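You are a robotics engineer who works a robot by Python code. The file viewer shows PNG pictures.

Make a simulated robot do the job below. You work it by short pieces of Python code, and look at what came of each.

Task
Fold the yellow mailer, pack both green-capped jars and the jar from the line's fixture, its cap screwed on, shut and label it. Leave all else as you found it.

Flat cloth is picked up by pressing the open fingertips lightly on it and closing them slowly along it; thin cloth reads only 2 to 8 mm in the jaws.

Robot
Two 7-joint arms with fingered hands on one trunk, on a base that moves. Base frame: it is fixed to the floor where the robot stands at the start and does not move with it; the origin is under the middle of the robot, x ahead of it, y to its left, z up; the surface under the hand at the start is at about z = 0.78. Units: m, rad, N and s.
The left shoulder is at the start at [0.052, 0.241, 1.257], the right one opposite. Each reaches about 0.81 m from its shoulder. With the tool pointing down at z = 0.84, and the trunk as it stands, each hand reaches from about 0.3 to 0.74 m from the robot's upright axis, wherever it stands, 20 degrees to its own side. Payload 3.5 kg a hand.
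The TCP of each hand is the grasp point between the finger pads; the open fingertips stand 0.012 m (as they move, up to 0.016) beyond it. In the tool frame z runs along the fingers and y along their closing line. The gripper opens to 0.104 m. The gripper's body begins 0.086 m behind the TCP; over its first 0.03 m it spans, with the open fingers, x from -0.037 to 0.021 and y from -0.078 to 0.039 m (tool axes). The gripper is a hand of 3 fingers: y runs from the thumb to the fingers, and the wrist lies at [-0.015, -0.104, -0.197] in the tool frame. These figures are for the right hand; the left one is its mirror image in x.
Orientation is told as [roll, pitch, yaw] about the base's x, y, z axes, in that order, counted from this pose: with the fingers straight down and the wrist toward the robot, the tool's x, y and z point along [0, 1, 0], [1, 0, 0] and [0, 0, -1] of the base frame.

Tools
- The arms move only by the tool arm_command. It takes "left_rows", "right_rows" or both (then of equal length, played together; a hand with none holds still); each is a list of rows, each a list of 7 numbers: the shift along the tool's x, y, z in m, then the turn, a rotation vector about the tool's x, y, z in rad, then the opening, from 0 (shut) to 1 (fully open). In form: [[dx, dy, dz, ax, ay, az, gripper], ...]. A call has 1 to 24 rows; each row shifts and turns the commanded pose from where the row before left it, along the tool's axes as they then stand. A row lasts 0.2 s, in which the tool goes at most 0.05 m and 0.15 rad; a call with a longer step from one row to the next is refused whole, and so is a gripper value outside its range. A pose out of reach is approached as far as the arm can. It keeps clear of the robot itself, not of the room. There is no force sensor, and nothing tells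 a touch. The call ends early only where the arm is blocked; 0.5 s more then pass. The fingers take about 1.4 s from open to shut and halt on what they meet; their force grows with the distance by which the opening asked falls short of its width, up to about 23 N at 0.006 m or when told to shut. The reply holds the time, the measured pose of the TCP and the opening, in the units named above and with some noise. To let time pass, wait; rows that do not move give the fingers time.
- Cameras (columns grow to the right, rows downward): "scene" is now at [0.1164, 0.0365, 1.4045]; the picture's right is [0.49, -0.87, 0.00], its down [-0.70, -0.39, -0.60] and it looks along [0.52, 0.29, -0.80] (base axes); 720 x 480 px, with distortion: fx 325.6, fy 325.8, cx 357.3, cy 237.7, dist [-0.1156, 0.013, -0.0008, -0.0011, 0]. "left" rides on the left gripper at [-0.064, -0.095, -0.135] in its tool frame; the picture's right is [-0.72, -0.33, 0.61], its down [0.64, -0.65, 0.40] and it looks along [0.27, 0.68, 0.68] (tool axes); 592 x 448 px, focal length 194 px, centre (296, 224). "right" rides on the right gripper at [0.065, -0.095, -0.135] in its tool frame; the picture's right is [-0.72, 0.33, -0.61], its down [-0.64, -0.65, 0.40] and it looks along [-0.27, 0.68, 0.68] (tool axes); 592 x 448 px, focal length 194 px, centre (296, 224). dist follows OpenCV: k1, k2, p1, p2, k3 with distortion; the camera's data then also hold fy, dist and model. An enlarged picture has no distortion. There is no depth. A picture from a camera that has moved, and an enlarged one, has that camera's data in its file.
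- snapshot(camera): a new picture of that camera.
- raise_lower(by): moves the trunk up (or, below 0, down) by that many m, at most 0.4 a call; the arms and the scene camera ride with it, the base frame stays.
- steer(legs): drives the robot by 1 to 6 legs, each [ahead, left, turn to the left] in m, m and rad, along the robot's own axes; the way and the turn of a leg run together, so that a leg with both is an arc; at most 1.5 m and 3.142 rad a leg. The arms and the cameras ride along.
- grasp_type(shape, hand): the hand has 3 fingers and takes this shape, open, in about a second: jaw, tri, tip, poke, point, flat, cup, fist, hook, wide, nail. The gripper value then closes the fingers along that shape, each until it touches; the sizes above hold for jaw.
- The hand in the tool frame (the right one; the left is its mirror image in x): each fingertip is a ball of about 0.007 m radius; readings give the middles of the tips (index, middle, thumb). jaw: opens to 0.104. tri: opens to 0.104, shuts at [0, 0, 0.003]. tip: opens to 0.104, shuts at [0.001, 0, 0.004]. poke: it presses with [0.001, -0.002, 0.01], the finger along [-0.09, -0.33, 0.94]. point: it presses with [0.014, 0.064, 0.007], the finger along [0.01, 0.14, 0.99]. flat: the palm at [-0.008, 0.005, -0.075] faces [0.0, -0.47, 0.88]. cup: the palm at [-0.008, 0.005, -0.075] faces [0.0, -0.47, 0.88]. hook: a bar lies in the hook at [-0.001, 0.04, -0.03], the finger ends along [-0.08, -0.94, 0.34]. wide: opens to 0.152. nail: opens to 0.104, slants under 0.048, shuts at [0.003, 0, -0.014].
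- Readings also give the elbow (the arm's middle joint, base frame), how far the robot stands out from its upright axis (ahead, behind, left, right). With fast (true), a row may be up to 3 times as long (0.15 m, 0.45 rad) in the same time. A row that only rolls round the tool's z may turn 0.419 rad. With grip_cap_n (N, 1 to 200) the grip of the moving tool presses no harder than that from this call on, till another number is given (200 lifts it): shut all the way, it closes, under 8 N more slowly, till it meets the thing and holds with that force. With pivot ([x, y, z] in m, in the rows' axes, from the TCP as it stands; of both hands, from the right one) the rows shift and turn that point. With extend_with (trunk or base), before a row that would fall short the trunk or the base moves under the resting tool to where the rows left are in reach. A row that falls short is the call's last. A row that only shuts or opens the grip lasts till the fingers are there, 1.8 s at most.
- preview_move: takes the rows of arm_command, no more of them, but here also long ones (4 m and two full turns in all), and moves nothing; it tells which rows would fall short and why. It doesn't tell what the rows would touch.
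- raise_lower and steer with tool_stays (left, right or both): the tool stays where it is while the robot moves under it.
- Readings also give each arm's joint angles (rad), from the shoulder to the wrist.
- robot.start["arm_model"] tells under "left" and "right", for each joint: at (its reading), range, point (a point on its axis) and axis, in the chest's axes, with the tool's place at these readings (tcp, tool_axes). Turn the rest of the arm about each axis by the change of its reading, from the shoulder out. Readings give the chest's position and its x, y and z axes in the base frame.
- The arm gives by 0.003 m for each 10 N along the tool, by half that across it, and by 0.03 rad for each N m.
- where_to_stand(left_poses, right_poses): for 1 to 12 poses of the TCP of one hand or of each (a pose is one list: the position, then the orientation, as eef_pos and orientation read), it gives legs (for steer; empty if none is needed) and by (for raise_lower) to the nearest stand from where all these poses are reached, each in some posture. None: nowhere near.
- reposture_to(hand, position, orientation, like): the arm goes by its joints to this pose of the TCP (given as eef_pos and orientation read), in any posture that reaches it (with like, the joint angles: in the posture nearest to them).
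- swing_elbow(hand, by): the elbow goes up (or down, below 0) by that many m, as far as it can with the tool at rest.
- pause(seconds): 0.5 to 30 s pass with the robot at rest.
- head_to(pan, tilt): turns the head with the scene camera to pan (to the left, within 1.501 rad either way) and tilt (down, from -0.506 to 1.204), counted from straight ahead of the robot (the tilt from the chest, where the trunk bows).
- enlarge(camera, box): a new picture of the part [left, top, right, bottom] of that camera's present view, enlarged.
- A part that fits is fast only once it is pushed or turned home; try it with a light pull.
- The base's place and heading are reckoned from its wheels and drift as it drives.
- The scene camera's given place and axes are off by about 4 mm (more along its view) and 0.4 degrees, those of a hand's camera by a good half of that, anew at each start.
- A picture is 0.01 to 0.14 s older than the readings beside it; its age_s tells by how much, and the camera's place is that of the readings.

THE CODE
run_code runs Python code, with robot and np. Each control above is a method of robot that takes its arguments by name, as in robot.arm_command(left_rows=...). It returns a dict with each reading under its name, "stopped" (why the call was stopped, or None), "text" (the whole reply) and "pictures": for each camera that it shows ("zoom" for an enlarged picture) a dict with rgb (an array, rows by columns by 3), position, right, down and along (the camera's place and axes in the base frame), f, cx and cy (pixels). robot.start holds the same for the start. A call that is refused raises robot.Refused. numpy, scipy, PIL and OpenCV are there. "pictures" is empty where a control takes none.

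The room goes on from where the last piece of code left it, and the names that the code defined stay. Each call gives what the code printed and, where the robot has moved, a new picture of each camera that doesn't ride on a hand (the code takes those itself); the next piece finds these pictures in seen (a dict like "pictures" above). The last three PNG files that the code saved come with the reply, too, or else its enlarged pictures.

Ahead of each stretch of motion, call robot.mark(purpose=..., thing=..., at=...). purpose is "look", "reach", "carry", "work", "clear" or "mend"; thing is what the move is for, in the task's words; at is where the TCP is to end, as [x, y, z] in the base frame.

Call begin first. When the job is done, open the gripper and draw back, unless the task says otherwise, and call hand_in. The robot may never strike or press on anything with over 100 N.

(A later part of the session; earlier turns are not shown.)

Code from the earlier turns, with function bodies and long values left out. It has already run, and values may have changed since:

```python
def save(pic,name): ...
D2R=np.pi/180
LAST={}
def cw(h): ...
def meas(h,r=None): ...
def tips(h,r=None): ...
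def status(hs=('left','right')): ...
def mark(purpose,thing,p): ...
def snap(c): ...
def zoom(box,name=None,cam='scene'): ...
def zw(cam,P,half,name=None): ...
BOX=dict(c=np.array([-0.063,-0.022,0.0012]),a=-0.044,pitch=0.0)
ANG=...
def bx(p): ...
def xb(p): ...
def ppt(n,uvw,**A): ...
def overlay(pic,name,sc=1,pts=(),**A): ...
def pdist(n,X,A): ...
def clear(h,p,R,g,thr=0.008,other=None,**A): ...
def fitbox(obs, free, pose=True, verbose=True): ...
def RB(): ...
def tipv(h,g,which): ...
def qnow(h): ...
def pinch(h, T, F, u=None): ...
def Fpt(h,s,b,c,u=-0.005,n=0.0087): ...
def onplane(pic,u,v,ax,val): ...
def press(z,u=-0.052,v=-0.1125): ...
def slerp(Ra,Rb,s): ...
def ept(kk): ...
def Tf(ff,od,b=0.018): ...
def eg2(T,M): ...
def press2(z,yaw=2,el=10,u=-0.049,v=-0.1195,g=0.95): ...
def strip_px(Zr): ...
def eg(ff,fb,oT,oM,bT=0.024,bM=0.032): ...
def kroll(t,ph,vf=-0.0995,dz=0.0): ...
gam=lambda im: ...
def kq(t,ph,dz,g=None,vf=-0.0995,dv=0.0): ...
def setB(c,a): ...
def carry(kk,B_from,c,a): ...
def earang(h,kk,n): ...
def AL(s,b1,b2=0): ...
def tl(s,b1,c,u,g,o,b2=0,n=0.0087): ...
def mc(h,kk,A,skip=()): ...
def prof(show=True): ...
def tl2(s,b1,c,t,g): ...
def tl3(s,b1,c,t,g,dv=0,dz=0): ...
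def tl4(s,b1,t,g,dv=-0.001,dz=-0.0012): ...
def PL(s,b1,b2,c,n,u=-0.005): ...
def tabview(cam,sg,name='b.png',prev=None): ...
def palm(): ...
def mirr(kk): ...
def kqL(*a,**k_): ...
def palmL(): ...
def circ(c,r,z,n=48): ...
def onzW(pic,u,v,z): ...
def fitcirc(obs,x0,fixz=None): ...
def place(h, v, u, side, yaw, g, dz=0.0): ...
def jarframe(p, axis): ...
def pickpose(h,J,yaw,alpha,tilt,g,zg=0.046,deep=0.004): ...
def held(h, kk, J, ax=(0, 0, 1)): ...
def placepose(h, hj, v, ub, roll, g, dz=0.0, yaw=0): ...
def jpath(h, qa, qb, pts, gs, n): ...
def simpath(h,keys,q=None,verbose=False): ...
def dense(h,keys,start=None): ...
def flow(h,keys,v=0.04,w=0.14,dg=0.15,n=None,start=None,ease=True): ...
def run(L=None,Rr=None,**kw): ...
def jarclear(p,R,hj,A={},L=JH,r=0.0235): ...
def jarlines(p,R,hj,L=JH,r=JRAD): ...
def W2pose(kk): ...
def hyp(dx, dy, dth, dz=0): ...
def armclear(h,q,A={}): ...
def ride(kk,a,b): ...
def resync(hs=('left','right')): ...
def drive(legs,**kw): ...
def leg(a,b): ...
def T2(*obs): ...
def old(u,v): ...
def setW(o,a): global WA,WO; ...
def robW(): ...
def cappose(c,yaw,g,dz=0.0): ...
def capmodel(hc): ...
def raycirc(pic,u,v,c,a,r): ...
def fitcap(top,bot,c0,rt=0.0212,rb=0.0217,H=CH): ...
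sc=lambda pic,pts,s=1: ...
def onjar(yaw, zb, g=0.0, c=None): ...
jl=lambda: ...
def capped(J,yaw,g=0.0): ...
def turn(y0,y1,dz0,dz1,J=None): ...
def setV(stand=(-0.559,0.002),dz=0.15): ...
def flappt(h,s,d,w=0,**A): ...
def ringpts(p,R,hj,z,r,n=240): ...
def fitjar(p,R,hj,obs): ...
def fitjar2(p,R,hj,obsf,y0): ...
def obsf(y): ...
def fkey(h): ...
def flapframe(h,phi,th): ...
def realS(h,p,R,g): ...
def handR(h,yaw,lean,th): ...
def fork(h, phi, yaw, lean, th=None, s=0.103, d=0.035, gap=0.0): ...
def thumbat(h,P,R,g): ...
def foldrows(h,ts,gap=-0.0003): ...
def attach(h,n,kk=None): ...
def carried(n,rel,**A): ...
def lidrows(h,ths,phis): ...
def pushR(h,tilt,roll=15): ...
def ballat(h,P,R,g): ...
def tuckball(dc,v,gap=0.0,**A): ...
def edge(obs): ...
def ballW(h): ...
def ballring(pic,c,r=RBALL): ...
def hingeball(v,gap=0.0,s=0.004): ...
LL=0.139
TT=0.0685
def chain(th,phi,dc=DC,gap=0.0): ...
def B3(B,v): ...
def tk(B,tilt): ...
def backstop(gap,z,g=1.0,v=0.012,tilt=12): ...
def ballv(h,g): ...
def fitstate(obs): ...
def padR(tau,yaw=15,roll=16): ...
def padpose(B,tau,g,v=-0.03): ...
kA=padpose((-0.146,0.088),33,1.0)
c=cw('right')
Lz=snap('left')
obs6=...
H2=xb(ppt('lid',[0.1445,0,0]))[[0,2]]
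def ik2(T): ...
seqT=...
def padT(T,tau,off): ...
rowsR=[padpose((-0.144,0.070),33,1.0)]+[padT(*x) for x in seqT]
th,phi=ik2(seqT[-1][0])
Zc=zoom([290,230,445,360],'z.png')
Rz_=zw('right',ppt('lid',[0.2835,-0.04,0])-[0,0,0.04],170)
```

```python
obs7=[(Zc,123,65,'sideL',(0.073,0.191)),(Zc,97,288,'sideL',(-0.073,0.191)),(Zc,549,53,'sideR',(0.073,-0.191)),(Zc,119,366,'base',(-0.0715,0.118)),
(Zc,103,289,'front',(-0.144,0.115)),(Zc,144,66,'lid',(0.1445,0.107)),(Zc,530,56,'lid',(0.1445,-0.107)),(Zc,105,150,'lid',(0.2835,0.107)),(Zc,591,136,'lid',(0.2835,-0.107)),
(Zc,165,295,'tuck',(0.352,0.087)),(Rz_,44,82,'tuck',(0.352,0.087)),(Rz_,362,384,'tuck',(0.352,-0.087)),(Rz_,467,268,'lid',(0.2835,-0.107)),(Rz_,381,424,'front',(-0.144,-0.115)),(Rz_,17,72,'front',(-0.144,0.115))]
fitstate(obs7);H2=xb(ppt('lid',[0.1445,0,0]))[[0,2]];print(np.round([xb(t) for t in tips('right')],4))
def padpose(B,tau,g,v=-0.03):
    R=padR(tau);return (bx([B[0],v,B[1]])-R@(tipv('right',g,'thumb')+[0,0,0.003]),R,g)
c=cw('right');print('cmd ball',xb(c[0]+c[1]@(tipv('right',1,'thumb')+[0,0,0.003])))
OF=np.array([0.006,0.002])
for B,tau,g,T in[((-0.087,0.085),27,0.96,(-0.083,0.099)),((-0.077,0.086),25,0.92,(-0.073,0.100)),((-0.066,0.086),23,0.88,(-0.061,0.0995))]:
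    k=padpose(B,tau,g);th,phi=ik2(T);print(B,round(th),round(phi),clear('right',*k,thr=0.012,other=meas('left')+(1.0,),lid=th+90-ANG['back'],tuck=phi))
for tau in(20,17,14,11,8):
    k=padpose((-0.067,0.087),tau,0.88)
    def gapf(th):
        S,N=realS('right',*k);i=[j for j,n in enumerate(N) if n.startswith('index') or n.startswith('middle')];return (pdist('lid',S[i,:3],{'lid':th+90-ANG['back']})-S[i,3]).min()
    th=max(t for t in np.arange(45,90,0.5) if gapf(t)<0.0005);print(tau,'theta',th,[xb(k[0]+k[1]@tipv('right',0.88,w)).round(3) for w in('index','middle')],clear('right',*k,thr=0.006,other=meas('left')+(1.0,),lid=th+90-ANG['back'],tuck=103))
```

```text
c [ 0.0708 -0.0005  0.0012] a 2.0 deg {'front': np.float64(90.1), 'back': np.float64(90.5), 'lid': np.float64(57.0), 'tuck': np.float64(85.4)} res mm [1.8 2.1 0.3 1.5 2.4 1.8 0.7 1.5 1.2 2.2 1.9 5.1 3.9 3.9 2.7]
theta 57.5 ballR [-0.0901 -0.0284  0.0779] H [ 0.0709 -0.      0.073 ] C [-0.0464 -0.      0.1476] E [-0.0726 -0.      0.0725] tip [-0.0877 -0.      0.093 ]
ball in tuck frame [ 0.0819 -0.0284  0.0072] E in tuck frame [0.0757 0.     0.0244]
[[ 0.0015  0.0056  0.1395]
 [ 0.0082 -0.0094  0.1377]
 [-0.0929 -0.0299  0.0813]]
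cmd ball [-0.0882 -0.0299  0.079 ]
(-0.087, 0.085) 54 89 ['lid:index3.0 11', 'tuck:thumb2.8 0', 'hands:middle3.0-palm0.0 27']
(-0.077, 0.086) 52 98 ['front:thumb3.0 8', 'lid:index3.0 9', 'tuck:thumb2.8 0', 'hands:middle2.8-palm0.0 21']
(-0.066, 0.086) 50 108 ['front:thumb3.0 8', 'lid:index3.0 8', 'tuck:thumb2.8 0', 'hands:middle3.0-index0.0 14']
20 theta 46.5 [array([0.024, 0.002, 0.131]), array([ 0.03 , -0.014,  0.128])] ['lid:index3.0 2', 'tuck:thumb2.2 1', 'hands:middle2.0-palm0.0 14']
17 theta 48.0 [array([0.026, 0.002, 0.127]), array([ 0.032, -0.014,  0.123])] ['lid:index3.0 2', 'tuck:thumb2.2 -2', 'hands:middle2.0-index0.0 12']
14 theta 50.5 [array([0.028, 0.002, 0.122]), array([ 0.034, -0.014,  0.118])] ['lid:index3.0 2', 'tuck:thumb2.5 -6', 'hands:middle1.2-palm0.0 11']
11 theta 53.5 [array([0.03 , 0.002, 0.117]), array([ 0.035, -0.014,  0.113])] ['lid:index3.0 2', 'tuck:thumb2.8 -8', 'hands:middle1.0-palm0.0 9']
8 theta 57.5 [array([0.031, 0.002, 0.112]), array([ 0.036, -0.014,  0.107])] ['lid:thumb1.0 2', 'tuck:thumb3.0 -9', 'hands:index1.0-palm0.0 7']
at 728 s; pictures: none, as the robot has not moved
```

```python
OF=np.array([0.005,0.002])
st=[((-0.088,0.083),27,0.96),((-0.082,0.086),26,0.96),((-0.075,0.086),24,0.92),((-0.068,0.086),22,0.88),((-0.067,0.086),18,0.88),((-0.068,0.086),14,0.88),((-0.069,0.086),11,0.88)]
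rowsR=[padpose(np.array(B)+OF,tau,g) for B,tau,g in st]
mark('work','tuck flap of the mailer',rowsR[-1][0])
r=run(None,rowsR);status(['left'])
ANG.update(lid=54,tuck=108)
Zc=zoom([290,230,445,360],'z.png')
Rz_=zw('right',ppt('lid',[0.2835,-0.04,0])-[0,0,0.05],170);overlay(Rz_,'r.png');overlay(Zc,'o.png')
print(np.round([xb(t) for t in tips('right')],4))
```

```text
right W [ 0.0556 -0.0195  0.1078] err mm [-0.7 -0.4  0.3] rot err [ 0.006 -0.01  -0.004] open 0.0929 q [ 0.52  0.23 -0.61  2.01  0.22 -1.25  0.53]
left W [0.1541 0.0121 0.069 ] err mm [-0.2  1.4 -1.2] rot err [-0.     0.002  0.003] open 0.0901 q [ 1.4   0.22 -1.44  0.98  1.66 -0.87 -0.98]
[[ 0.0334  0.0014  0.119 ]
 [ 0.0369 -0.0149  0.1149]
 [-0.0624 -0.0301  0.0894]]
at 734 s; pictures: scene, z.png, r.png, o.png
```

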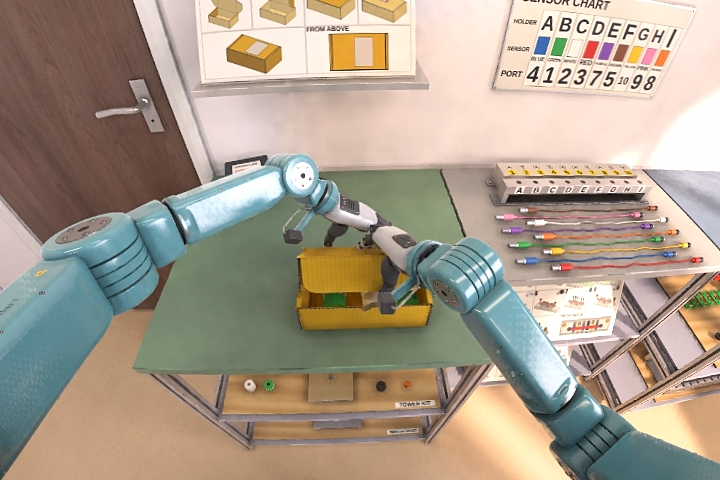

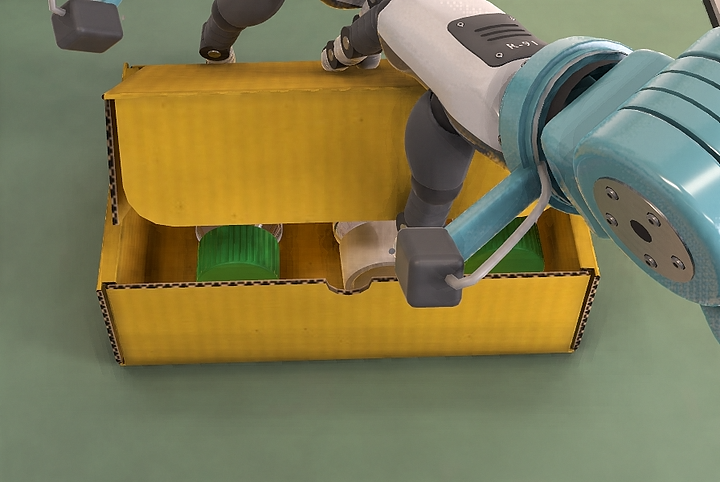

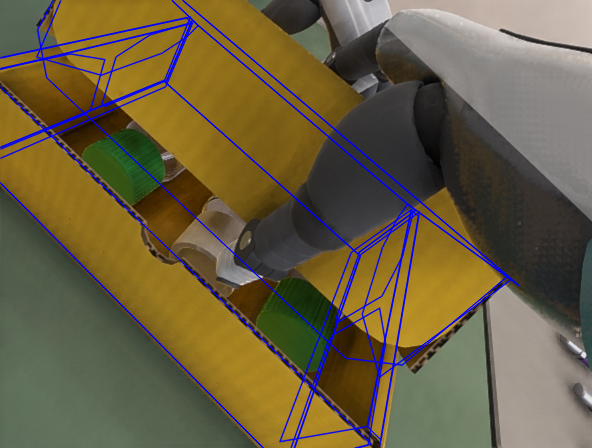

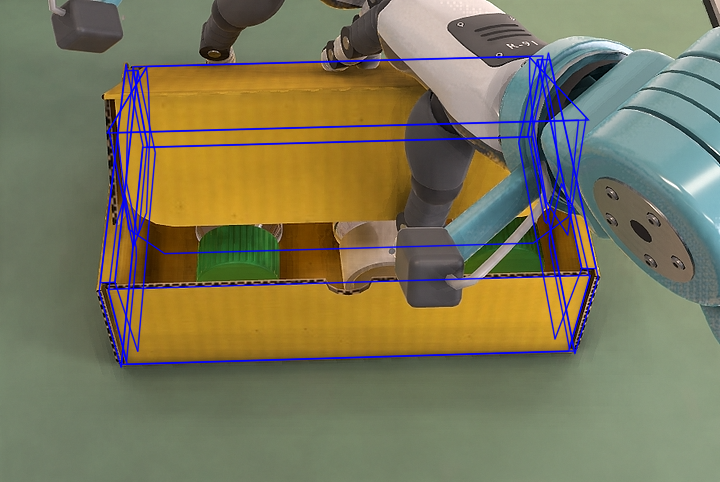

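```python
obs8=[(Zc,123,65,'sideL',(0.073,0.191)),(Zc,97,288,'sideL',(-0.073,0.191)),(Zc,119,366,'base',(-0.0715,0.118)),(Zc,574,352,'base',(-0.0715,-0.118)),(Zc,593,271,'front',(-0.144,-0.115)),
(Zc,103,287,'front',(-0.144,0.115)),(Zc,144,66,'lid',(0.1445,0.107)),(Zc,103,96,'lid',(0.2835,0.107)),
(Zc,168,226,'tuck',(0.352,0.087)),(Rz_,68,33,'tuck',(0.352,0.087)),(Rz_,362,338,'tuck',(0.352,-0.087)),(Rz_,507,284,'lid',(0.2835,-0.107)),(Rz_,380,445,'front',(-0.144,-0.115))]
fitstate(obs8);overlay(Zc,'o.png');overlay(Rz_,'r.png')
pR,RR=meas('right');print('edge in tool',RR.T@(ppt('tuck',[0.352,-0.035,0])-pR),'C in tool',RR.T@(ppt('lid',[0.2835,-0.04,0])-pR),LAST['right_fingertips'],LAST['left_fingertips'])
Rk=zw('right',ppt('tuck',[0.352,-0.035,0]),55,'k.png')
```

```text
c [0.0705 0.0004 0.0012] a 1.8 deg {'front': np.float64(91.6), 'back': np.float64(90.2), 'lid': np.float64(48.0), 'tuck': np.float64(111.2)} res mm [ 1.1  1.8  0.8  0.7  2.8  1.6  1.1  1.2  3.5  8.4  3.1 17.4  4.1]
theta 48.2 ballR [-0.0602 -0.0297  0.0854] H [0.0712 0.     0.073 ] C [-0.0324  0.      0.1657] E [-0.0706  0.      0.0725] tip [-0.0565  0.      0.1015]
ball in tuck frame [ 0.0849 -0.0297  0.0022] E in tuck frame [ 0.1006 -0.     -0.0029]
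edge in tool [-0.003  -0.0434 -0.0075] C in tool [-0.0013 -0.0051 -0.0646] [[0.0062, 0.0541, 0.0035], [-0.0109, 0.0523, 0.0034], [-0.0004, -0.0508, 0.0039]] [[-0.0056, 0.0587, 0.0031], [0.0106, 0.0585, 0.0037], [-0.0009, -0.055, 0.0015]]
at 736 s; pictures: o.png, r.png, k.png
```

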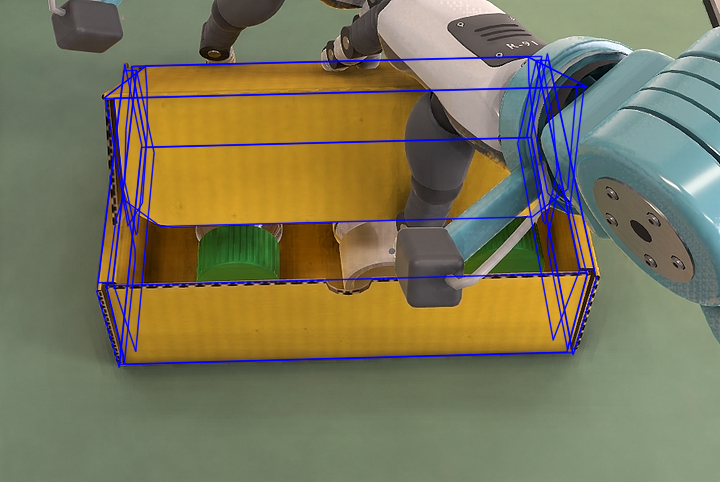

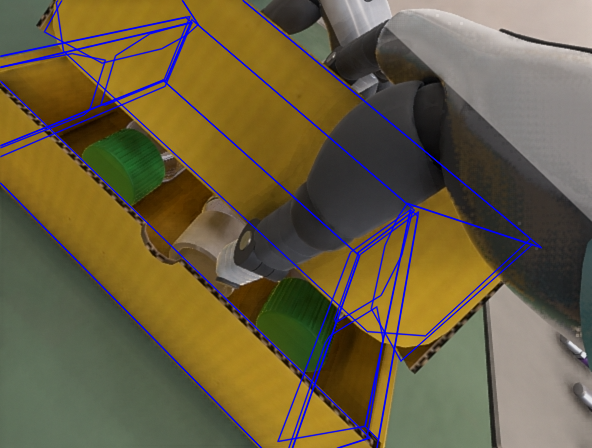

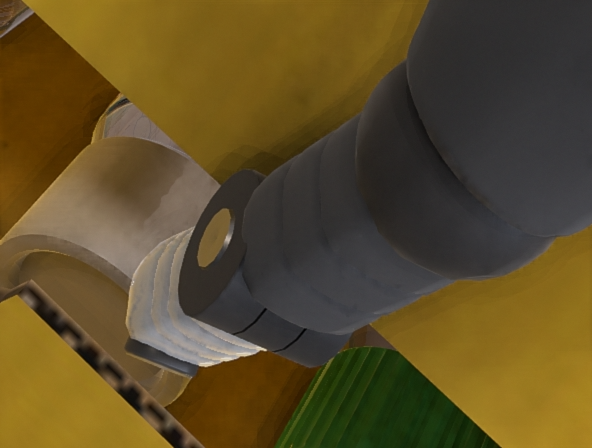

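```python
OF=np.array([0.001,0.001])
st=[((-0.0655,0.086),10,0.88),((-0.067,0.086),9,0.84),((-0.068,0.086),9,0.78),((-0.068,0.086),9,0.72)]
rowsR=[padpose(np.array(B)+OF,tau,g) for B,tau,g in st]
mark('work','lid of the mailer',rowsR[-1][0])
r=run(None,rowsR);status(['left'])
ANG.update(lid=62,tuck=108)
Zc=zoom([290,230,445,360],'z.png')
Rz_=zw('right',ppt('lid',[0.2835,-0.04,0])-[0,0,0.05],170);overlay(Rz_,'r.png');overlay(Zc,'o.png')
print(np.round([xb(t) for t in tips('right')],4))
```

```text
right W [ 0.0438 -0.0198  0.1045] err mm [-2.   0.8  1.6] rot err [ 0.007 -0.016 -0.004] open 0.0941 q [ 0.5   0.23 -0.61  2.04  0.23 -1.27  0.54]
left W [0.1538 0.0111 0.0687] err mm [-0.6  0.4 -1.5] rot err [ 0.001  0.005 -0.002] open 0.0944 q [ 1.4   0.22 -1.44  0.98  1.66 -0.87 -0.98]
[[ 0.0247  0.0018  0.1157]
 [ 0.03   -0.015   0.1109]
 [-0.0747 -0.0317  0.0876]]
at 739 s; pictures: scene, z.png, r.png, o.png
```

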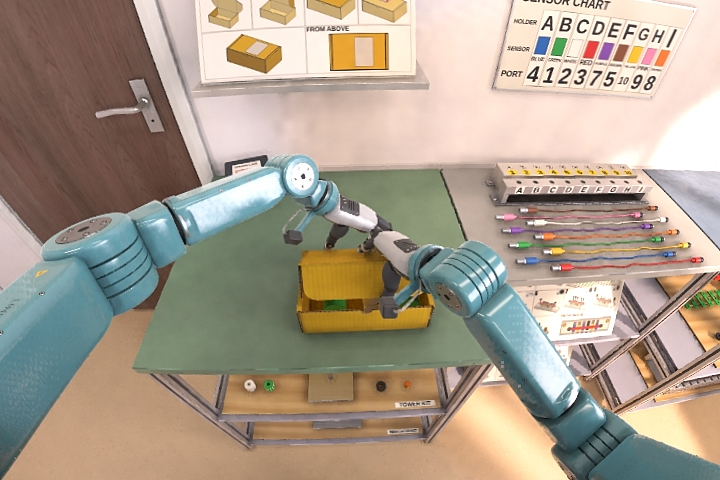

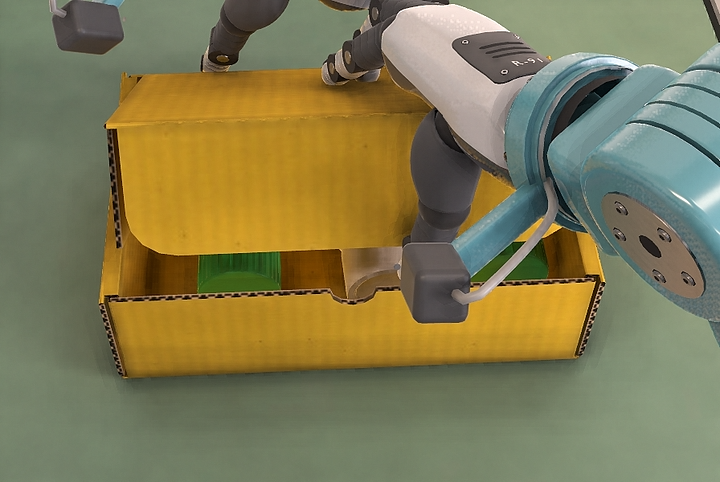

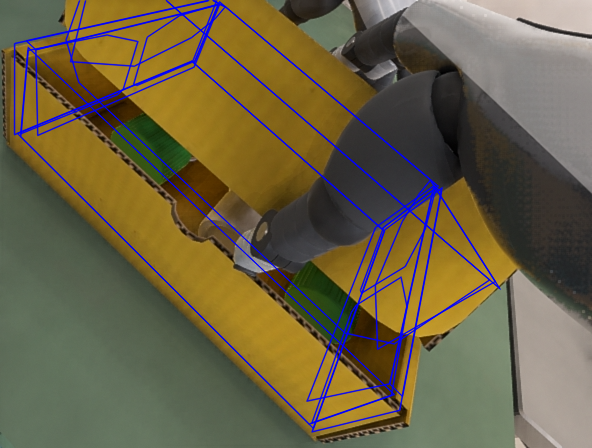

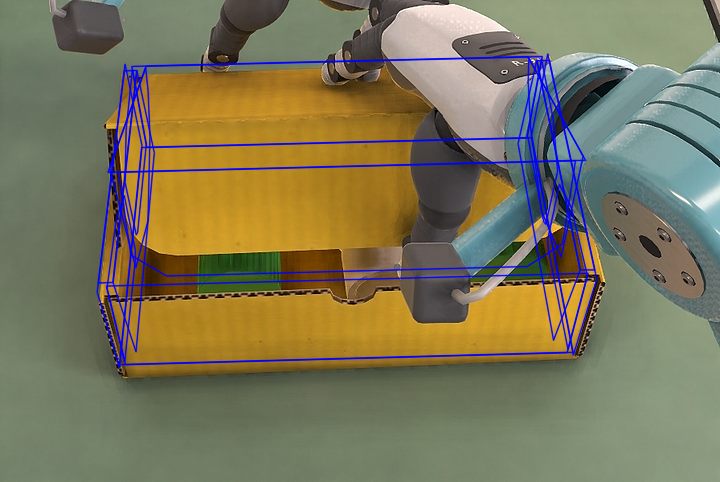

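```python
pR,RR=meas('right');c=cw('right');print(LAST['right_fingertips'])
BOX['c']+=[-0.006,-0.001,0]
st=[((-0.066,0.089),11,0.90),((-0.074,0.093),13,0.90),((-0.084,0.098),15,0.90),((-0.094,0.103),17,0.90)]
rowsR=[padpose(np.array(B)+OF,tau,g) for B,tau,g in st]
print(np.round(xb(ballW('right')),4))
mark('mend','tuck flap of the mailer',rowsR[-1][0])
r=run(None,rowsR);status(['left'])
ANG.update(lid=52,tuck=85)
Zc=zoom([290,230,445,360],'z.png')
Rz_=zw('right',ppt('lid',[0.2835,-0.04,0])-[0,0,0.05],170);overlay(Rz_,'r.png');overlay(Zc,'o.png')
print(np.round([xb(t) for t in tips('right')],4))
```

```text
[[0.0069, 0.057, 0.0029], [-0.0113, 0.0567, 0.0036], [-0.0009, -0.0513, 0.0034]]
[-0.067  -0.0294  0.0836]
right W [ 0.0163 -0.0205  0.1266] err mm [-3.4 -0.6 -2.2] rot err [-0.002  0.005 -0.002] open 0.0919 q [ 0.42  0.26 -0.65  2.22  0.1  -1.27  0.56]
left W [0.1541 0.0111 0.069 ] err mm [-0.3  0.4 -1.2] rot err [ 0.002  0.005 -0.001] open 0.1019 q [ 1.4   0.22 -1.44  0.98  1.66 -0.87 -0.98]
[[-0.0014  0.0006  0.1415]
 [ 0.0056 -0.0137  0.1394]
 [-0.094  -0.0309  0.1044]]
at 740 s; pictures: scene, z.png, r.png, o.png
```

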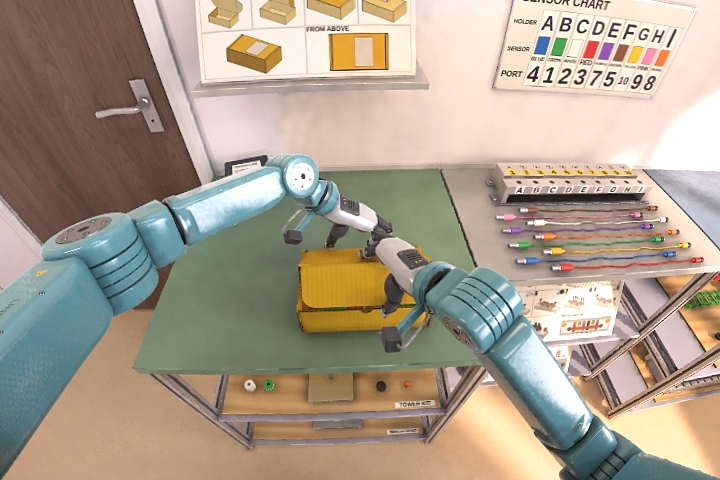

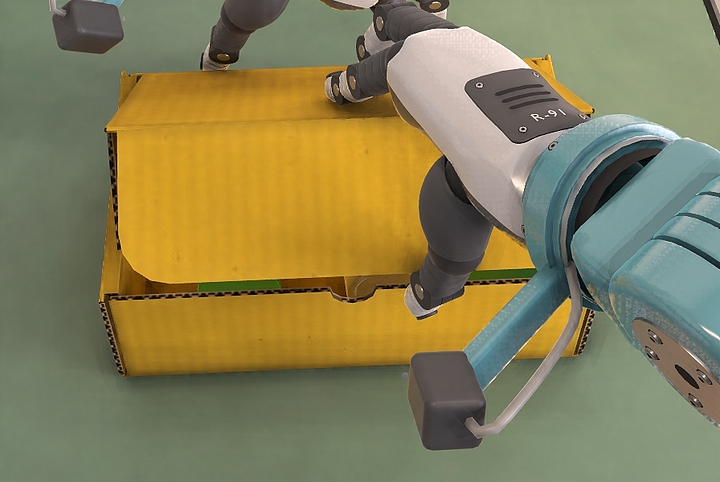

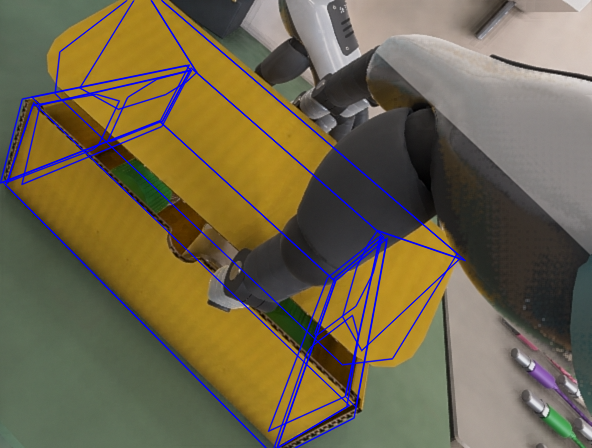

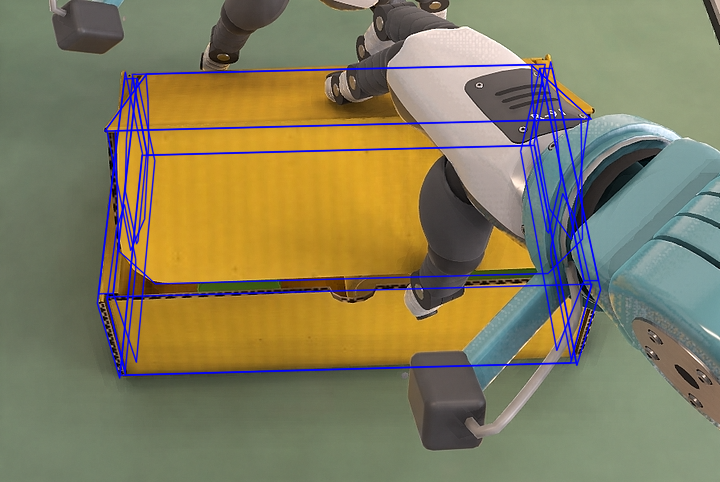

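```python
obs9=[(Zc,123,73,'sideL',(0.073,0.191)),(Zc,99,301,'sideL',(-0.073,0.191)),(Zc,549,57,'sideR',(0.073,-0.191)),(Zc,122,376,'base',(-0.0715,0.118)),(Zc,579,357,'base',(-0.0715,-0.118)),
(Zc,105,298,'front',(-0.144,0.115)),(Zc,143,75,'lid',(0.1445,0.107)),(Zc,104,130,'lid',(0.2835,0.107)),(Zc,595,109,'lid',(0.2835,-0.107)),
(Zc,165,283,'tuck',(0.352,0.087)),(Rz_,58,88,'tuck',(0.352,0.087)),(Rz_,345,352,'tuck',(0.352,-0.087)),(Rz_,464,259,'lid',(0.2835,-0.107)),(Rz_,360,408,'front',(-0.144,-0.115)),(Rz_,30,102,'front',(-0.144,0.115))]
fitstate(obs9);H2=xb(ppt('lid',[0.1445,0,0]))[[0,2]];TH0=ANG['lid']+ANG['back']-90;PH_0=ANG['tuck']
print(np.round([xb(t) for t in tips('left')],4))
RBALL=0.0075;GC=0.55
def AA(th,phi): return {'lid':th+90-ANG['back'],'tuck':phi}
def fgap(k,th):
    S,N=realS('right',*k);i=[j for j,n in enumerate(N) if n.startswith('index') or n.startswith('middle')];return (pdist('lid',S[i,:3],AA(th,90))-S[i,3]).min()
def corner(th,phi,gapf,gapt=0.0,dc=0.048,g=GC):
    B=chain(th,phi,dc,gapt)[2]
    tau=max(t for t in np.arange(-10,70,0.5) if fgap(padpose(B,t,g),th)<gapf);return padpose(B,tau,g),B,tau
plan=[(TH0,PH_0,0.008,0.006),(TH0,PH_0,0.006,0.0),(TH0,92,0.005,0),(TH0,99,0.004,0),(TH0+0.5,105,0.002,0),(TH0+2,109,0.0,0),(TH0+6,110,-0.0008,0),(TH0+10,110,-0.0008,0),(TH0+14,109,-0.0008,0)]
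CK=[]
for th,phi,gf,gt in plan:
    k,B,tau=corner(th,phi,gf+1e-4 if gf>=0 else 1e-4,gt);CK.append(k);print(round(th),round(phi),'ball',np.round(B,4),'tau',tau,'tip',np.round(chain(th,phi)[1],4),clear('right',*k,thr=0.006,other=meas('left')+(1.0,),**AA(th,phi)))
```

```text
c [ 0.0662 -0.0004  0.0012] a 2.7 deg {'front': np.float64(90.5), 'back': np.float64(91.0), 'lid': np.float64(50.5), 'tuck': np.float64(85.4)} res mm [0.4 1.1 0.8 0.4 1.1 1.7 0.7 0.9 1.9 3.4 2.  2.6 2.5 4.4 1.6]
theta 51.5 ballR [-0.094  -0.0282  0.1006] H [0.0703 0.     0.073 ] C [-0.0385  0.      0.1595] E [-0.072  -0.      0.0725] tip [-0.0853  0.      0.1095]
ball in tuck frame [ 0.081  -0.0282 -0.0002] E in tuck frame [ 0.0864 -0.      0.0351]
[[ 0.084  -0.0511  0.0642]
 [ 0.1006 -0.051   0.0662]
 [ 0.0872  0.0666  0.0651]]
51 85 ball [-0.082   0.1345] tau 25.5 tip [-0.0853  0.1095] []
51 85 ball [-0.0776  0.1304] tau 22.0 tip [-0.0853  0.1095] ['tuck:thumb3.0 2']
51 92 ball [-0.074   0.1261] tau 22.5 tip [-0.0792  0.1045] ['tuck:thumb3.0 2']
51 99 ball [-0.0697  0.122 ] tau 21.5 tip [-0.0722  0.0999] ['lid:index3.0 5', 'tuck:thumb3.0 1']
52 105 ball [-0.066   0.1178] tau 18.0 tip [-0.066   0.0955] ['lid:index3.0 4', 'tuck:thumb3.0 1']
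53 109 ball [-0.0641  0.1125] tau 15.5 tip [-0.0621  0.0903] ['lid:index3.0 2', 'tuck:thumb3.0 1']
57 110 ball [-0.0658  0.1027] tau 19.0 tip [-0.0618  0.0808] ['lid:index3.0 2', 'tuck:thumb3.0 1']
61 110 ball [-0.0675  0.0931] tau 23.0 tip [-0.062   0.0716] ['lid:index3.0 2', 'tuck:thumb3.0 1']
65 109 ball [-0.0694  0.0837] tau 27.5 tip [-0.0628  0.0624] ['front:thumb3.0 5', 'lid:index3.0 2', 'tuck:thumb3.0 1']
at 740 s; pictures: none, as the robot has not moved
```

```python
OFW=np.array([0.003,0,0.0015])
def sh(k,du=0.0): return (k[0]+OFW+RB()@[du,0,0],k[1],k[2])
pre=[padpose((-0.100,0.110),19,0.8),padpose((-0.098,0.123),22,0.68),padpose((-0.090,0.133),24,GC)]
for k in pre+CK[:1]: print(clear('right',*k,thr=0.008))
rowsR=[sh(k) for k in pre]+[sh(k,du) for k,du in zip(CK[:6],[0,0.001,0.003,0.0045,0.0045,0.0045])]
simpath('right',rowsR)
mark('work','tuck flap of the mailer',rowsR[-1][0])
r=run(None,rowsR);status(['left'])
BOX['c']+=[0.0045,0,0];ANG.update(AA(TH0+2,109))
Zc=zoom([290,230,445,360],'z.png')
Rz_=zw('right',ppt('lid',[0.2835,-0.04,0])-[0,0,0.06],170);overlay(Rz_,'r.png');overlay(Zc,'o.png')
print(np.round([xb(t) for t in tips('right')],4))
```

```text
['lid:index3.0 -2', 'tuck:thumb3.0 6']
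['lid:index3.0 1', 'tuck:index3.0 3']
['lid:index3.0 3', 'tuck:index3.0 3']
['tuck:thumb3.0 8']
margin 0.19 err 0.0000 maxstep 0.07 end [ 0.63  0.42 -0.79  2.13  0.23 -1.22  0.75]
right W [ 0.0388 -0.0247  0.1408] err mm [-3.4 -0.7  9.2] rot err [ 0.022 -0.042 -0.001] open 0.0711 q [ 0.48  0.27 -0.61  2.16  0.18 -1.24  0.53]
left W [0.1544 0.0111 0.0691] err mm [-0.   0.5 -1.1] rot err [0.001 0.002 0.008] open 0.1019 q [ 1.4   0.22 -1.44  0.98  1.66 -0.86 -0.97]
[[ 0.0073 -0.0053  0.1542]
 [ 0.0118 -0.0203  0.1514]
 [-0.0676 -0.03    0.1219]]
at 743 s; pictures: scene, z.png, r.png, o.png
```

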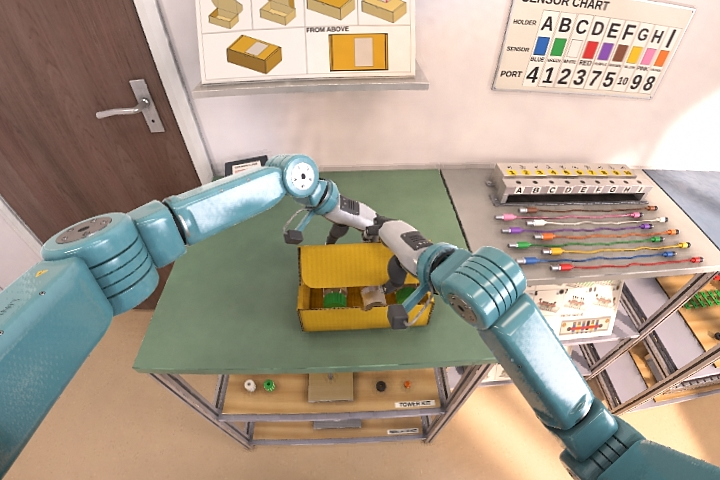

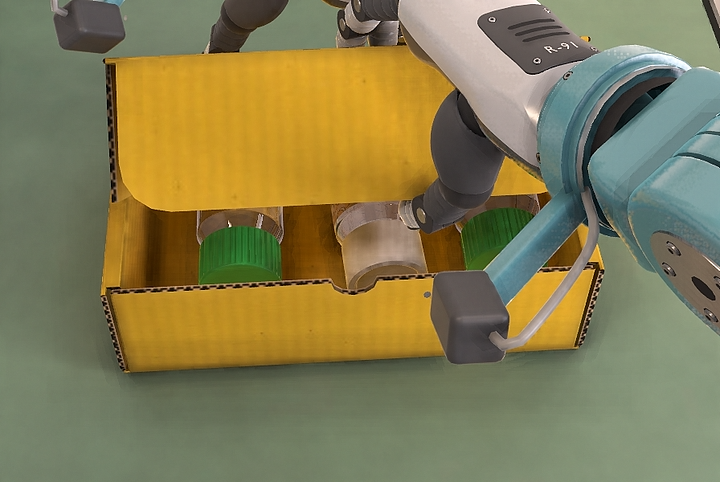

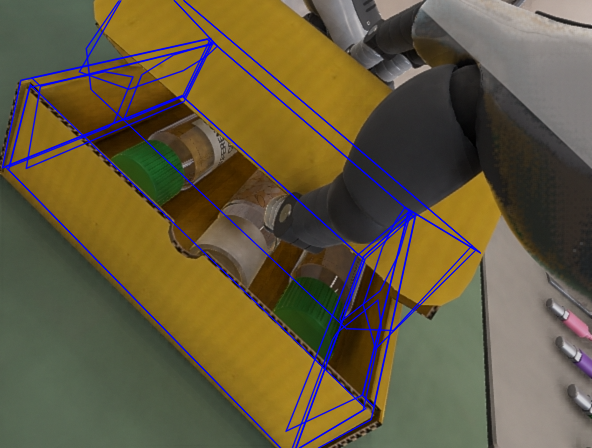

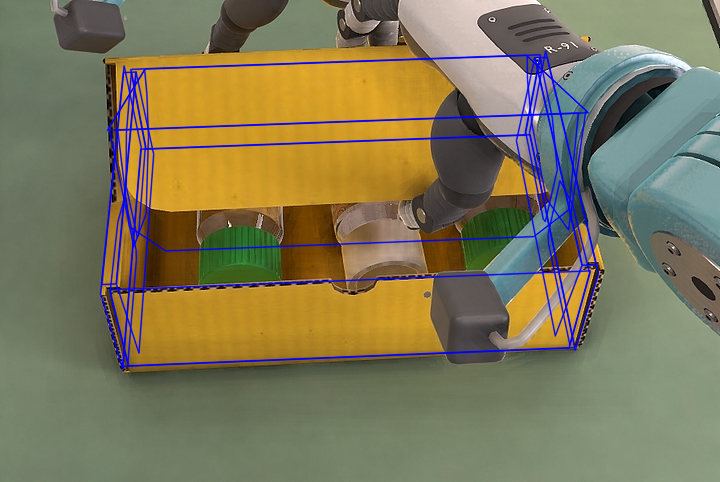

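```python
obs10=[(Zc,102,295,'sideL',(-0.073,0.191)),(Zc,125,372,'base',(-0.0715,0.118)),(Zc,581,348,'base',(-0.0715,-0.118)),(Zc,598,266,'front',(-0.144,-0.115)),
(Zc,108,292,'front',(-0.144,0.115)),(Zc,104,60,'lid',(0.2835,0.107)),(Zc,598,50,'lid',(0.2835,-0.107)),
(Zc,168,211,'tuck',(0.352,0.087)),(Rz_,108,36,'tuck',(0.352,0.087)),(Rz_,405,298,'tuck',(0.352,-0.087)),(Rz_,378,423,'front',(-0.144,-0.115)),(Rz_,27,86,'front',(-0.144,0.115))]
ANG.update(lid=41,tuck=100);fitbox(obs10,['front','lid','tuck']);print('theta',ANG['lid']+ANG['back']-90,'tip',xb(ppt('tuck',[0.352,0,0])),'C',xb(ppt('lid',[0.2835,0,0])),'ball',xb(ballW('right')))
overlay(Zc,'o.png');overlay(Rz_,'r.png')
pR,RR=meas('right');print('edge in tool',RR.T@(ppt('tuck',[0.352,-0.03,0])-pR),'C in tool',RR.T@(ppt('lid',[0.2835,-0.04,0])-pR),LAST['right_fingertips'])
Rk=zw('right',ppt('tuck',[0.352,-0.03,0]),40,'k.png')
Lz=snap('left');print(clear('right',pR,RR,0.68,thr=0.006))
```

```text
c [ 0.0694 -0.0027  0.0012] a 3.1 deg {'front': np.float64(90.9), 'lid': np.float64(38.9), 'tuck': np.float64(98.5)} res mm [2.3 1.7 0.5 2.6 3.3 2.4 5.1 2.5 0.9 2.  4.3 1.9]
theta 39.84284302805838 tip [-0.0643  0.      0.1285] C [-0.0188  0.      0.1797] ball [-0.0641 -0.0258  0.1182]
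edge in tool [-0.0006 -0.0357 -0.0025] C in tool [-0.0147  0.0218 -0.0383] [[0.0058, 0.0457, 0.0038], [-0.0101, 0.0451, 0.0033], [0.0013, -0.0394, 0.0037]]
['lid:index3.0 -7', 'tuck:thumb2.8 -2']
at 743 s; pictures: o.png, r.png, k.png
```

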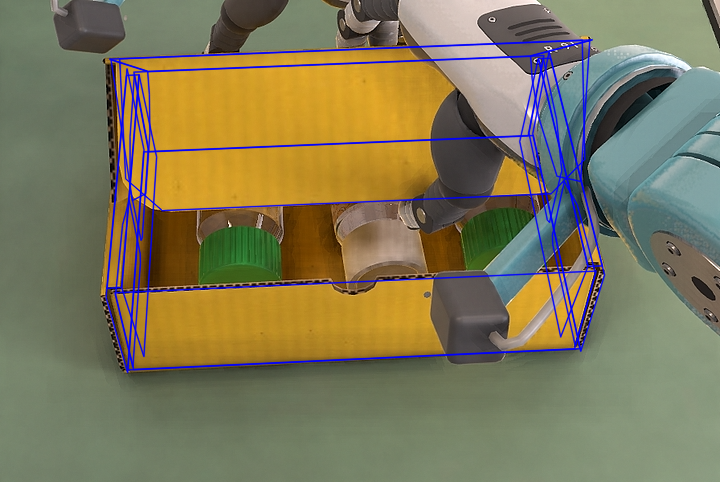

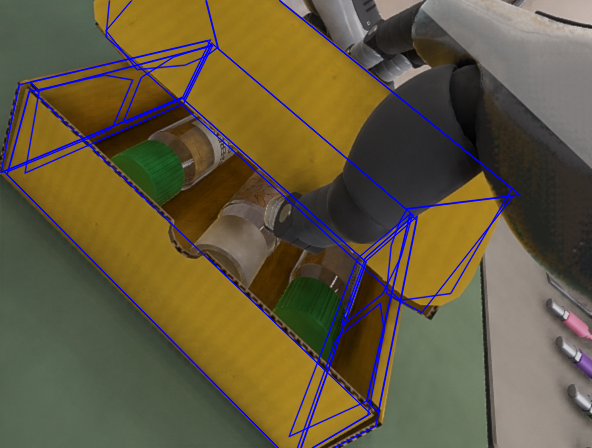

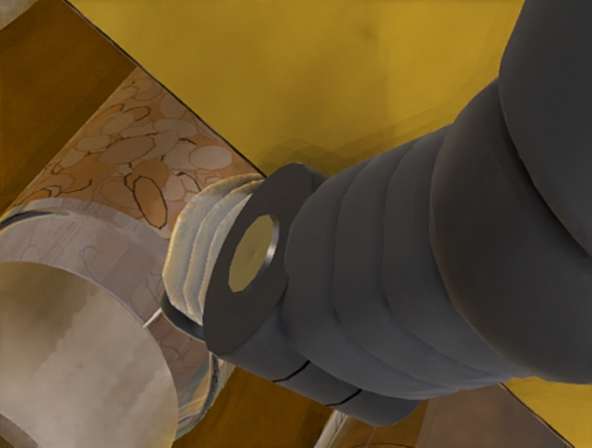

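```python
H2=xb(ppt('lid',[0.1445,0,0]))[[0,2]]
st=[((-0.066,0.118),19,0.66),((-0.074,0.118),22,0.80),((-0.088,0.118),24,0.92),((-0.104,0.118),26,1.0),((-0.118,0.118),28,1.0)]
rowsR=[sh(padpose(B,tau,g,v=-0.027)) for B,tau,g in st]
for k in rowsR: print(np.round(k[0],3),clear('right',*k,thr=0.006,other=meas('left')+(1.0,)))
simpath('right',rowsR)
mark('mend','tuck flap of the mailer',rowsR[-1][0])
r=run(None,rowsR);status(['left'])
ANG.update(AA(50,70))
Zc=zoom([290,225,445,355],'z.png')
Rz_=zw('right',ppt('lid',[0.2835,-0.04,0])-[0,0,0.04],170);overlay(Rz_,'r.png');overlay(Zc,'o.png')
print(np.round([xb(t) for t in tips('right')],4))
```

```text
[ 0.043 -0.022  0.141] ['lid:index3.0 -4', 'tuck:thumb2.8 -7', 'hands:middle2.8-palm0.0 24']
[ 0.04  -0.021  0.146] ['lid:index3.0 4', 'tuck:thumb3.0 0', 'hands:middle3.0-palm0.0 20']
[ 0.03 -0.02  0.15] ['lid:index3.0 6', 'hands:middle3.0-palm0.0 25']
[ 0.017 -0.019  0.154] ['lid:index3.0 2', 'tuck:index2.5 4']
[ 0.002 -0.02   0.156] ['lid:index3.0 -5', 'tuck:index3.0 -5']
margin 0.18 err 0.0000 maxstep 0.07 end [ 0.41  0.39 -0.77  2.33 -0.07 -1.14  0.68]
right W [-0.0027 -0.021   0.1529] err mm [-4.4 -0.9 -2.8] rot err [ 0.002  0.004 -0.   ] open 0.0984 q [ 0.32  0.31 -0.69  2.35 -0.06 -1.14  0.55]
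left W [0.1547 0.011  0.0688] err mm [ 0.3  0.4 -1.4] rot err [-0.     0.003  0.003] open 0.1013 q [ 1.4   0.22 -1.44  0.98  1.66 -0.87 -0.97]
[[-0.0253  0.0064  0.1814]
 [-0.0178 -0.0093  0.1779]
 [-0.1213 -0.0288  0.1186]]
at 744 s; pictures: scene, z.png, r.png, o.png
```

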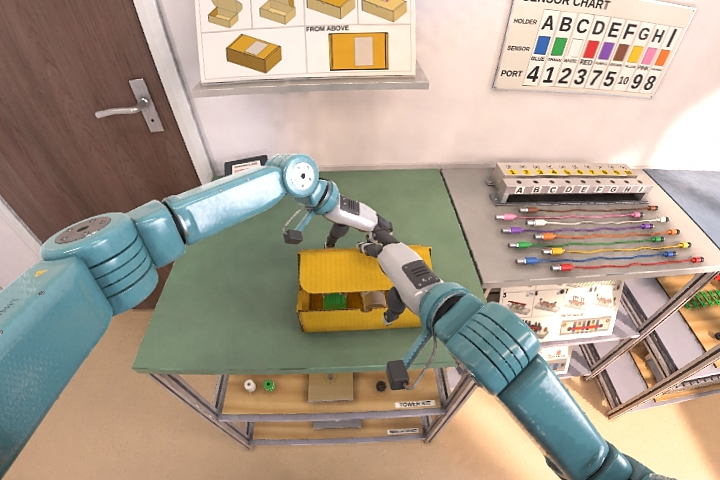

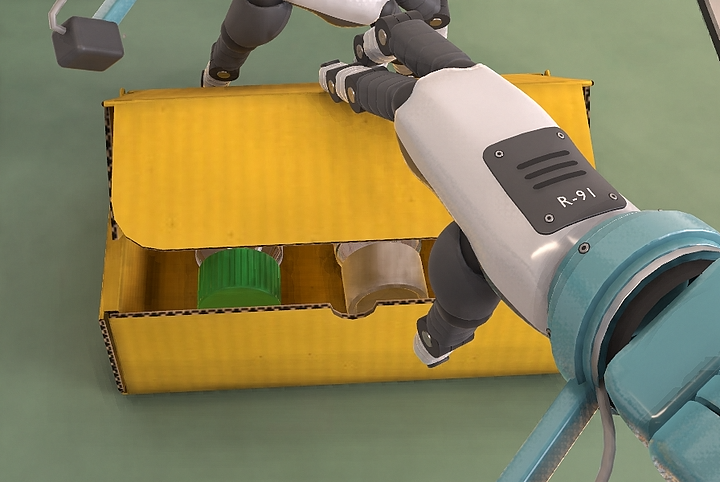

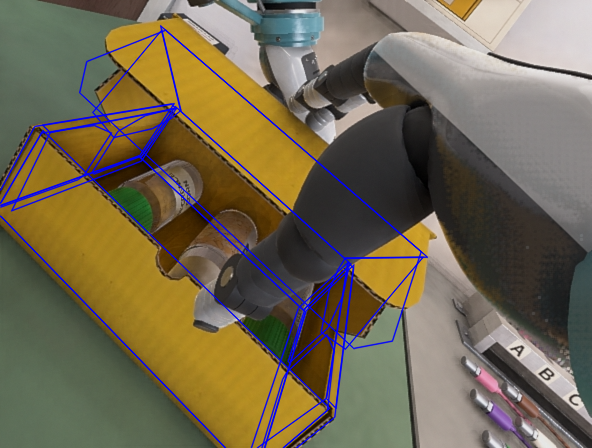

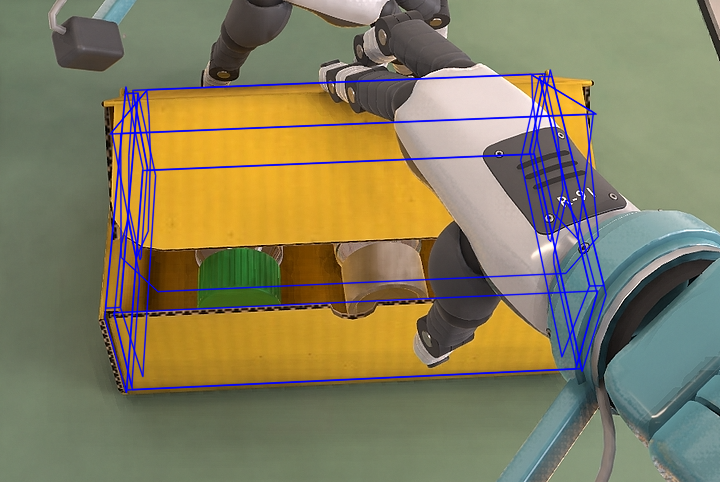

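```python
obs11=[(Zc,122,90,'sideL',(0.073,0.191)),(Zc,99,319,'sideL',(-0.073,0.191)),(Zc,549,71,'sideR',(0.073,-0.191)),(Zc,124,394,'base',(-0.0715,0.118)),
(Zc,105,315,'front',(-0.144,0.115)),(Zc,103,103,'lid',(0.2835,0.107)),(Zc,594,82,'lid',(0.2835,-0.107)),
(Zc,158,250,'tuck',(0.352,0.087)),(Rz_,112,62,'tuck',(0.352,0.087)),(Rz_,388,304,'tuck',(0.352,-0.087)),(Rz_,436,235,'lid',(0.2835,-0.107)),(Rz_,333,410,'front',(-0.144,-0.115)),(Rz_,37,127,'front',(-0.144,0.115))]
ANG.update(lid=42,tuck=72);fitbox(obs11,['front','lid','tuck']);TH0=ANG['lid']+ANG['back']-90;PH_0=ANG['tuck'];H2=xb(ppt('lid',[0.1445,0,0]))[[0,2]]
print('theta',TH0,'tip',xb(ppt('tuck',[0.352,0,0])),'C',xb(ppt('lid',[0.2835,0,0])),'ball',xb(ballW('right')),np.round([xb(t) for t in tips('left')],4))
overlay(Zc,'o.png');overlay(Rz_,'r.png')
plan=[(TH0,PH_0,0.010,0.008),(TH0,PH_0,0.008,0.0),(TH0+1,80,0.006,0),(TH0+2,88,0.005,0),(TH0+3,96,0.004,0),(TH0+4.5,103,0.002,0),(TH0+7,108,0.0,0)]
CK=[]
for th,phi,gf,gt in plan:
    k,B,tau=corner(th,phi,gf+1e-4,gt,dc=0.046);CK.append(k);print(round(th),round(phi),'ball',np.round(B,4),'tau',tau,'tip',np.round(chain(th,phi)[1],4),clear('right',*k,thr=0.006,other=meas('left')+(1.0,),**AA(th,phi)))
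```

```text
c [ 0.0683 -0.0013  0.0012] a 3.3 deg {'front': np.float64(90.7), 'lid': np.float64(42.6), 'tuck': np.float64(66.6)} res mm [0.6 1.5 0.8 0.6 2.8 1.3 1.1 3.5 3.8 2.  0.7 2.8 2. ]
theta 43.57279051947066 tip [-0.0898 -0.      0.15  ] C [-0.0255  0.      0.1737] ball [-0.1176 -0.0283  0.1153] [[ 0.0827 -0.0426  0.0614]
 [ 0.0988 -0.051   0.0661]
 [ 0.0862  0.0667  0.0647]]
44 67 ball [-0.0745  0.1734] tau 1.5 tip [-0.0898  0.15  ] []
44 67 ball [-0.0717  0.1659] tau 3.5 tip [-0.0898  0.15  ] ['tuck:thumb3.0 2']
45 80 ball [-0.0701  0.153 ] tau 9.0 tip [-0.0837  0.1331] ['tuck:thumb3.0 2']
46 88 ball [-0.0683  0.1449] tau 11.5 tip [-0.0786  0.1231] ['tuck:thumb3.0 2']
47 96 ball [-0.0655  0.1373] tau 12.5 tip [-0.0723  0.1141] ['lid:index3.0 6', 'tuck:thumb3.0 1']
48 103 ball [-0.063   0.1298] tau 11.0 tip [-0.0663  0.1059] ['lid:index3.0 4', 'tuck:thumb3.0 1']
51 108 ball [-0.0619  0.1216] tau 10.0 tip [-0.0621  0.0975] ['lid:index3.0 2', 'tuck:thumb3.0 1', 'hands:middle1.5-palm0.0 29']
at 744 s; pictures: o.png, r.png
```

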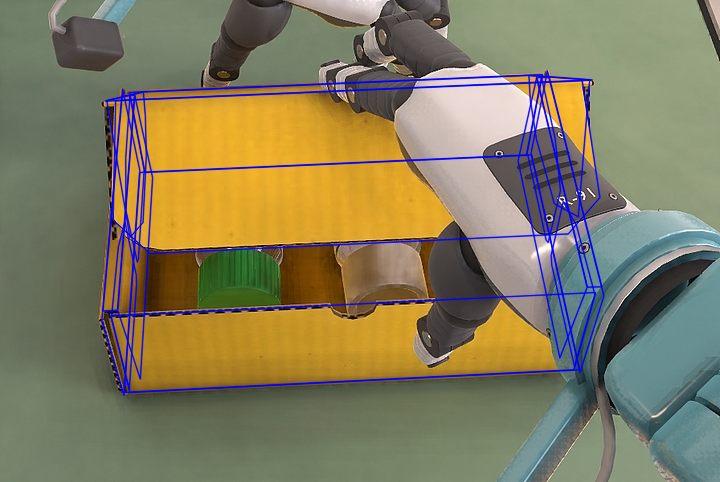

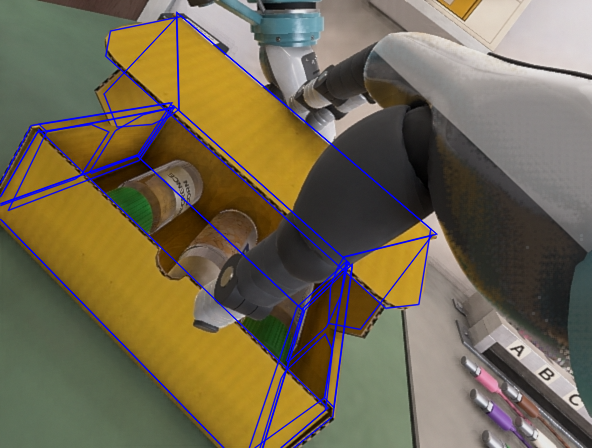

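```python
def cornerT(th,phi,tau,gapt=0.0,dc=0.046,g=GC): return padpose(chain(th,phi,dc,gapt)[2],tau,g)
pre=[padpose((-0.119,0.130),25,0.93),padpose((-0.116,0.150),21,0.8),padpose((-0.106,0.169),17,0.67),padpose((-0.090,0.178),14,GC)]
push=[cornerT(TH0,PH_0,13,0.007,0.047),cornerT(TH0,PH_0+2,13,0,0.047),cornerT(TH0+1,78,13,0,0.046),cornerT(TH0+2,87,14,0,0.045),cornerT(TH0+3,95,14,0,0.044),cornerT(TH0+4.5,102,13,0,0.043),cornerT(TH0+7,107,12,0,0.042)]
for k in pre+push[:1]: print(clear('right',*k,thr=0.012))
rowsR=[sh(k) for k in pre]+[sh(k,du) for k,du in zip(push,[0,0,0.001,0.002,0.003,0.003,0.003])]
simpath('right',rowsR)
mark('work','tuck flap of the mailer',rowsR[-1][0])
r=run(None,rowsR);status(['left'])
BOX['c']+=[0.003,0,0];ANG.update(AA(TH0+7,107))
Zc=zoom([290,225,445,355],'z.png')
Rz_=zw('right',ppt('lid',[0.2835,-0.04,0])-[0,0,0.06],170);overlay(Rz_,'r.png');overlay(Zc,'o.png')
print(np.round([xb(t) for t in tips('right')],4))
```

```text
['lid:middle3.0 1', 'tuck:middle3.0 1']
['lid:middle3.0 8', 'tuck:middle3.0 8']
[]
[]
['tuck:thumb3.0 9']
margin 0.14 err 0.0000 maxstep 0.13 end [ 0.9   0.54 -1.    2.1   0.38 -1.2   0.97]
right W [ 0.0446 -0.0246  0.1403] err mm [-2.5  0.5 -2.6] rot err [0.001 0.003 0.002] open 0.0623 q [ 0.55  0.22 -0.56  2.11  0.28 -1.36  0.49]
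left W [0.1549 0.0113 0.0689] err mm [ 0.5  0.7 -1.3] rot err [-0.     0.003  0.003] open 0.1032 q [ 1.4   0.22 -1.44  0.98  1.66 -0.87 -0.97]
[[ 0.0046 -0.0061  0.146 ]
 [ 0.0099 -0.0217  0.1425]
 [-0.0679 -0.0308  0.125 ]]
at 747 s; pictures: scene, z.png, r.png, o.png
```

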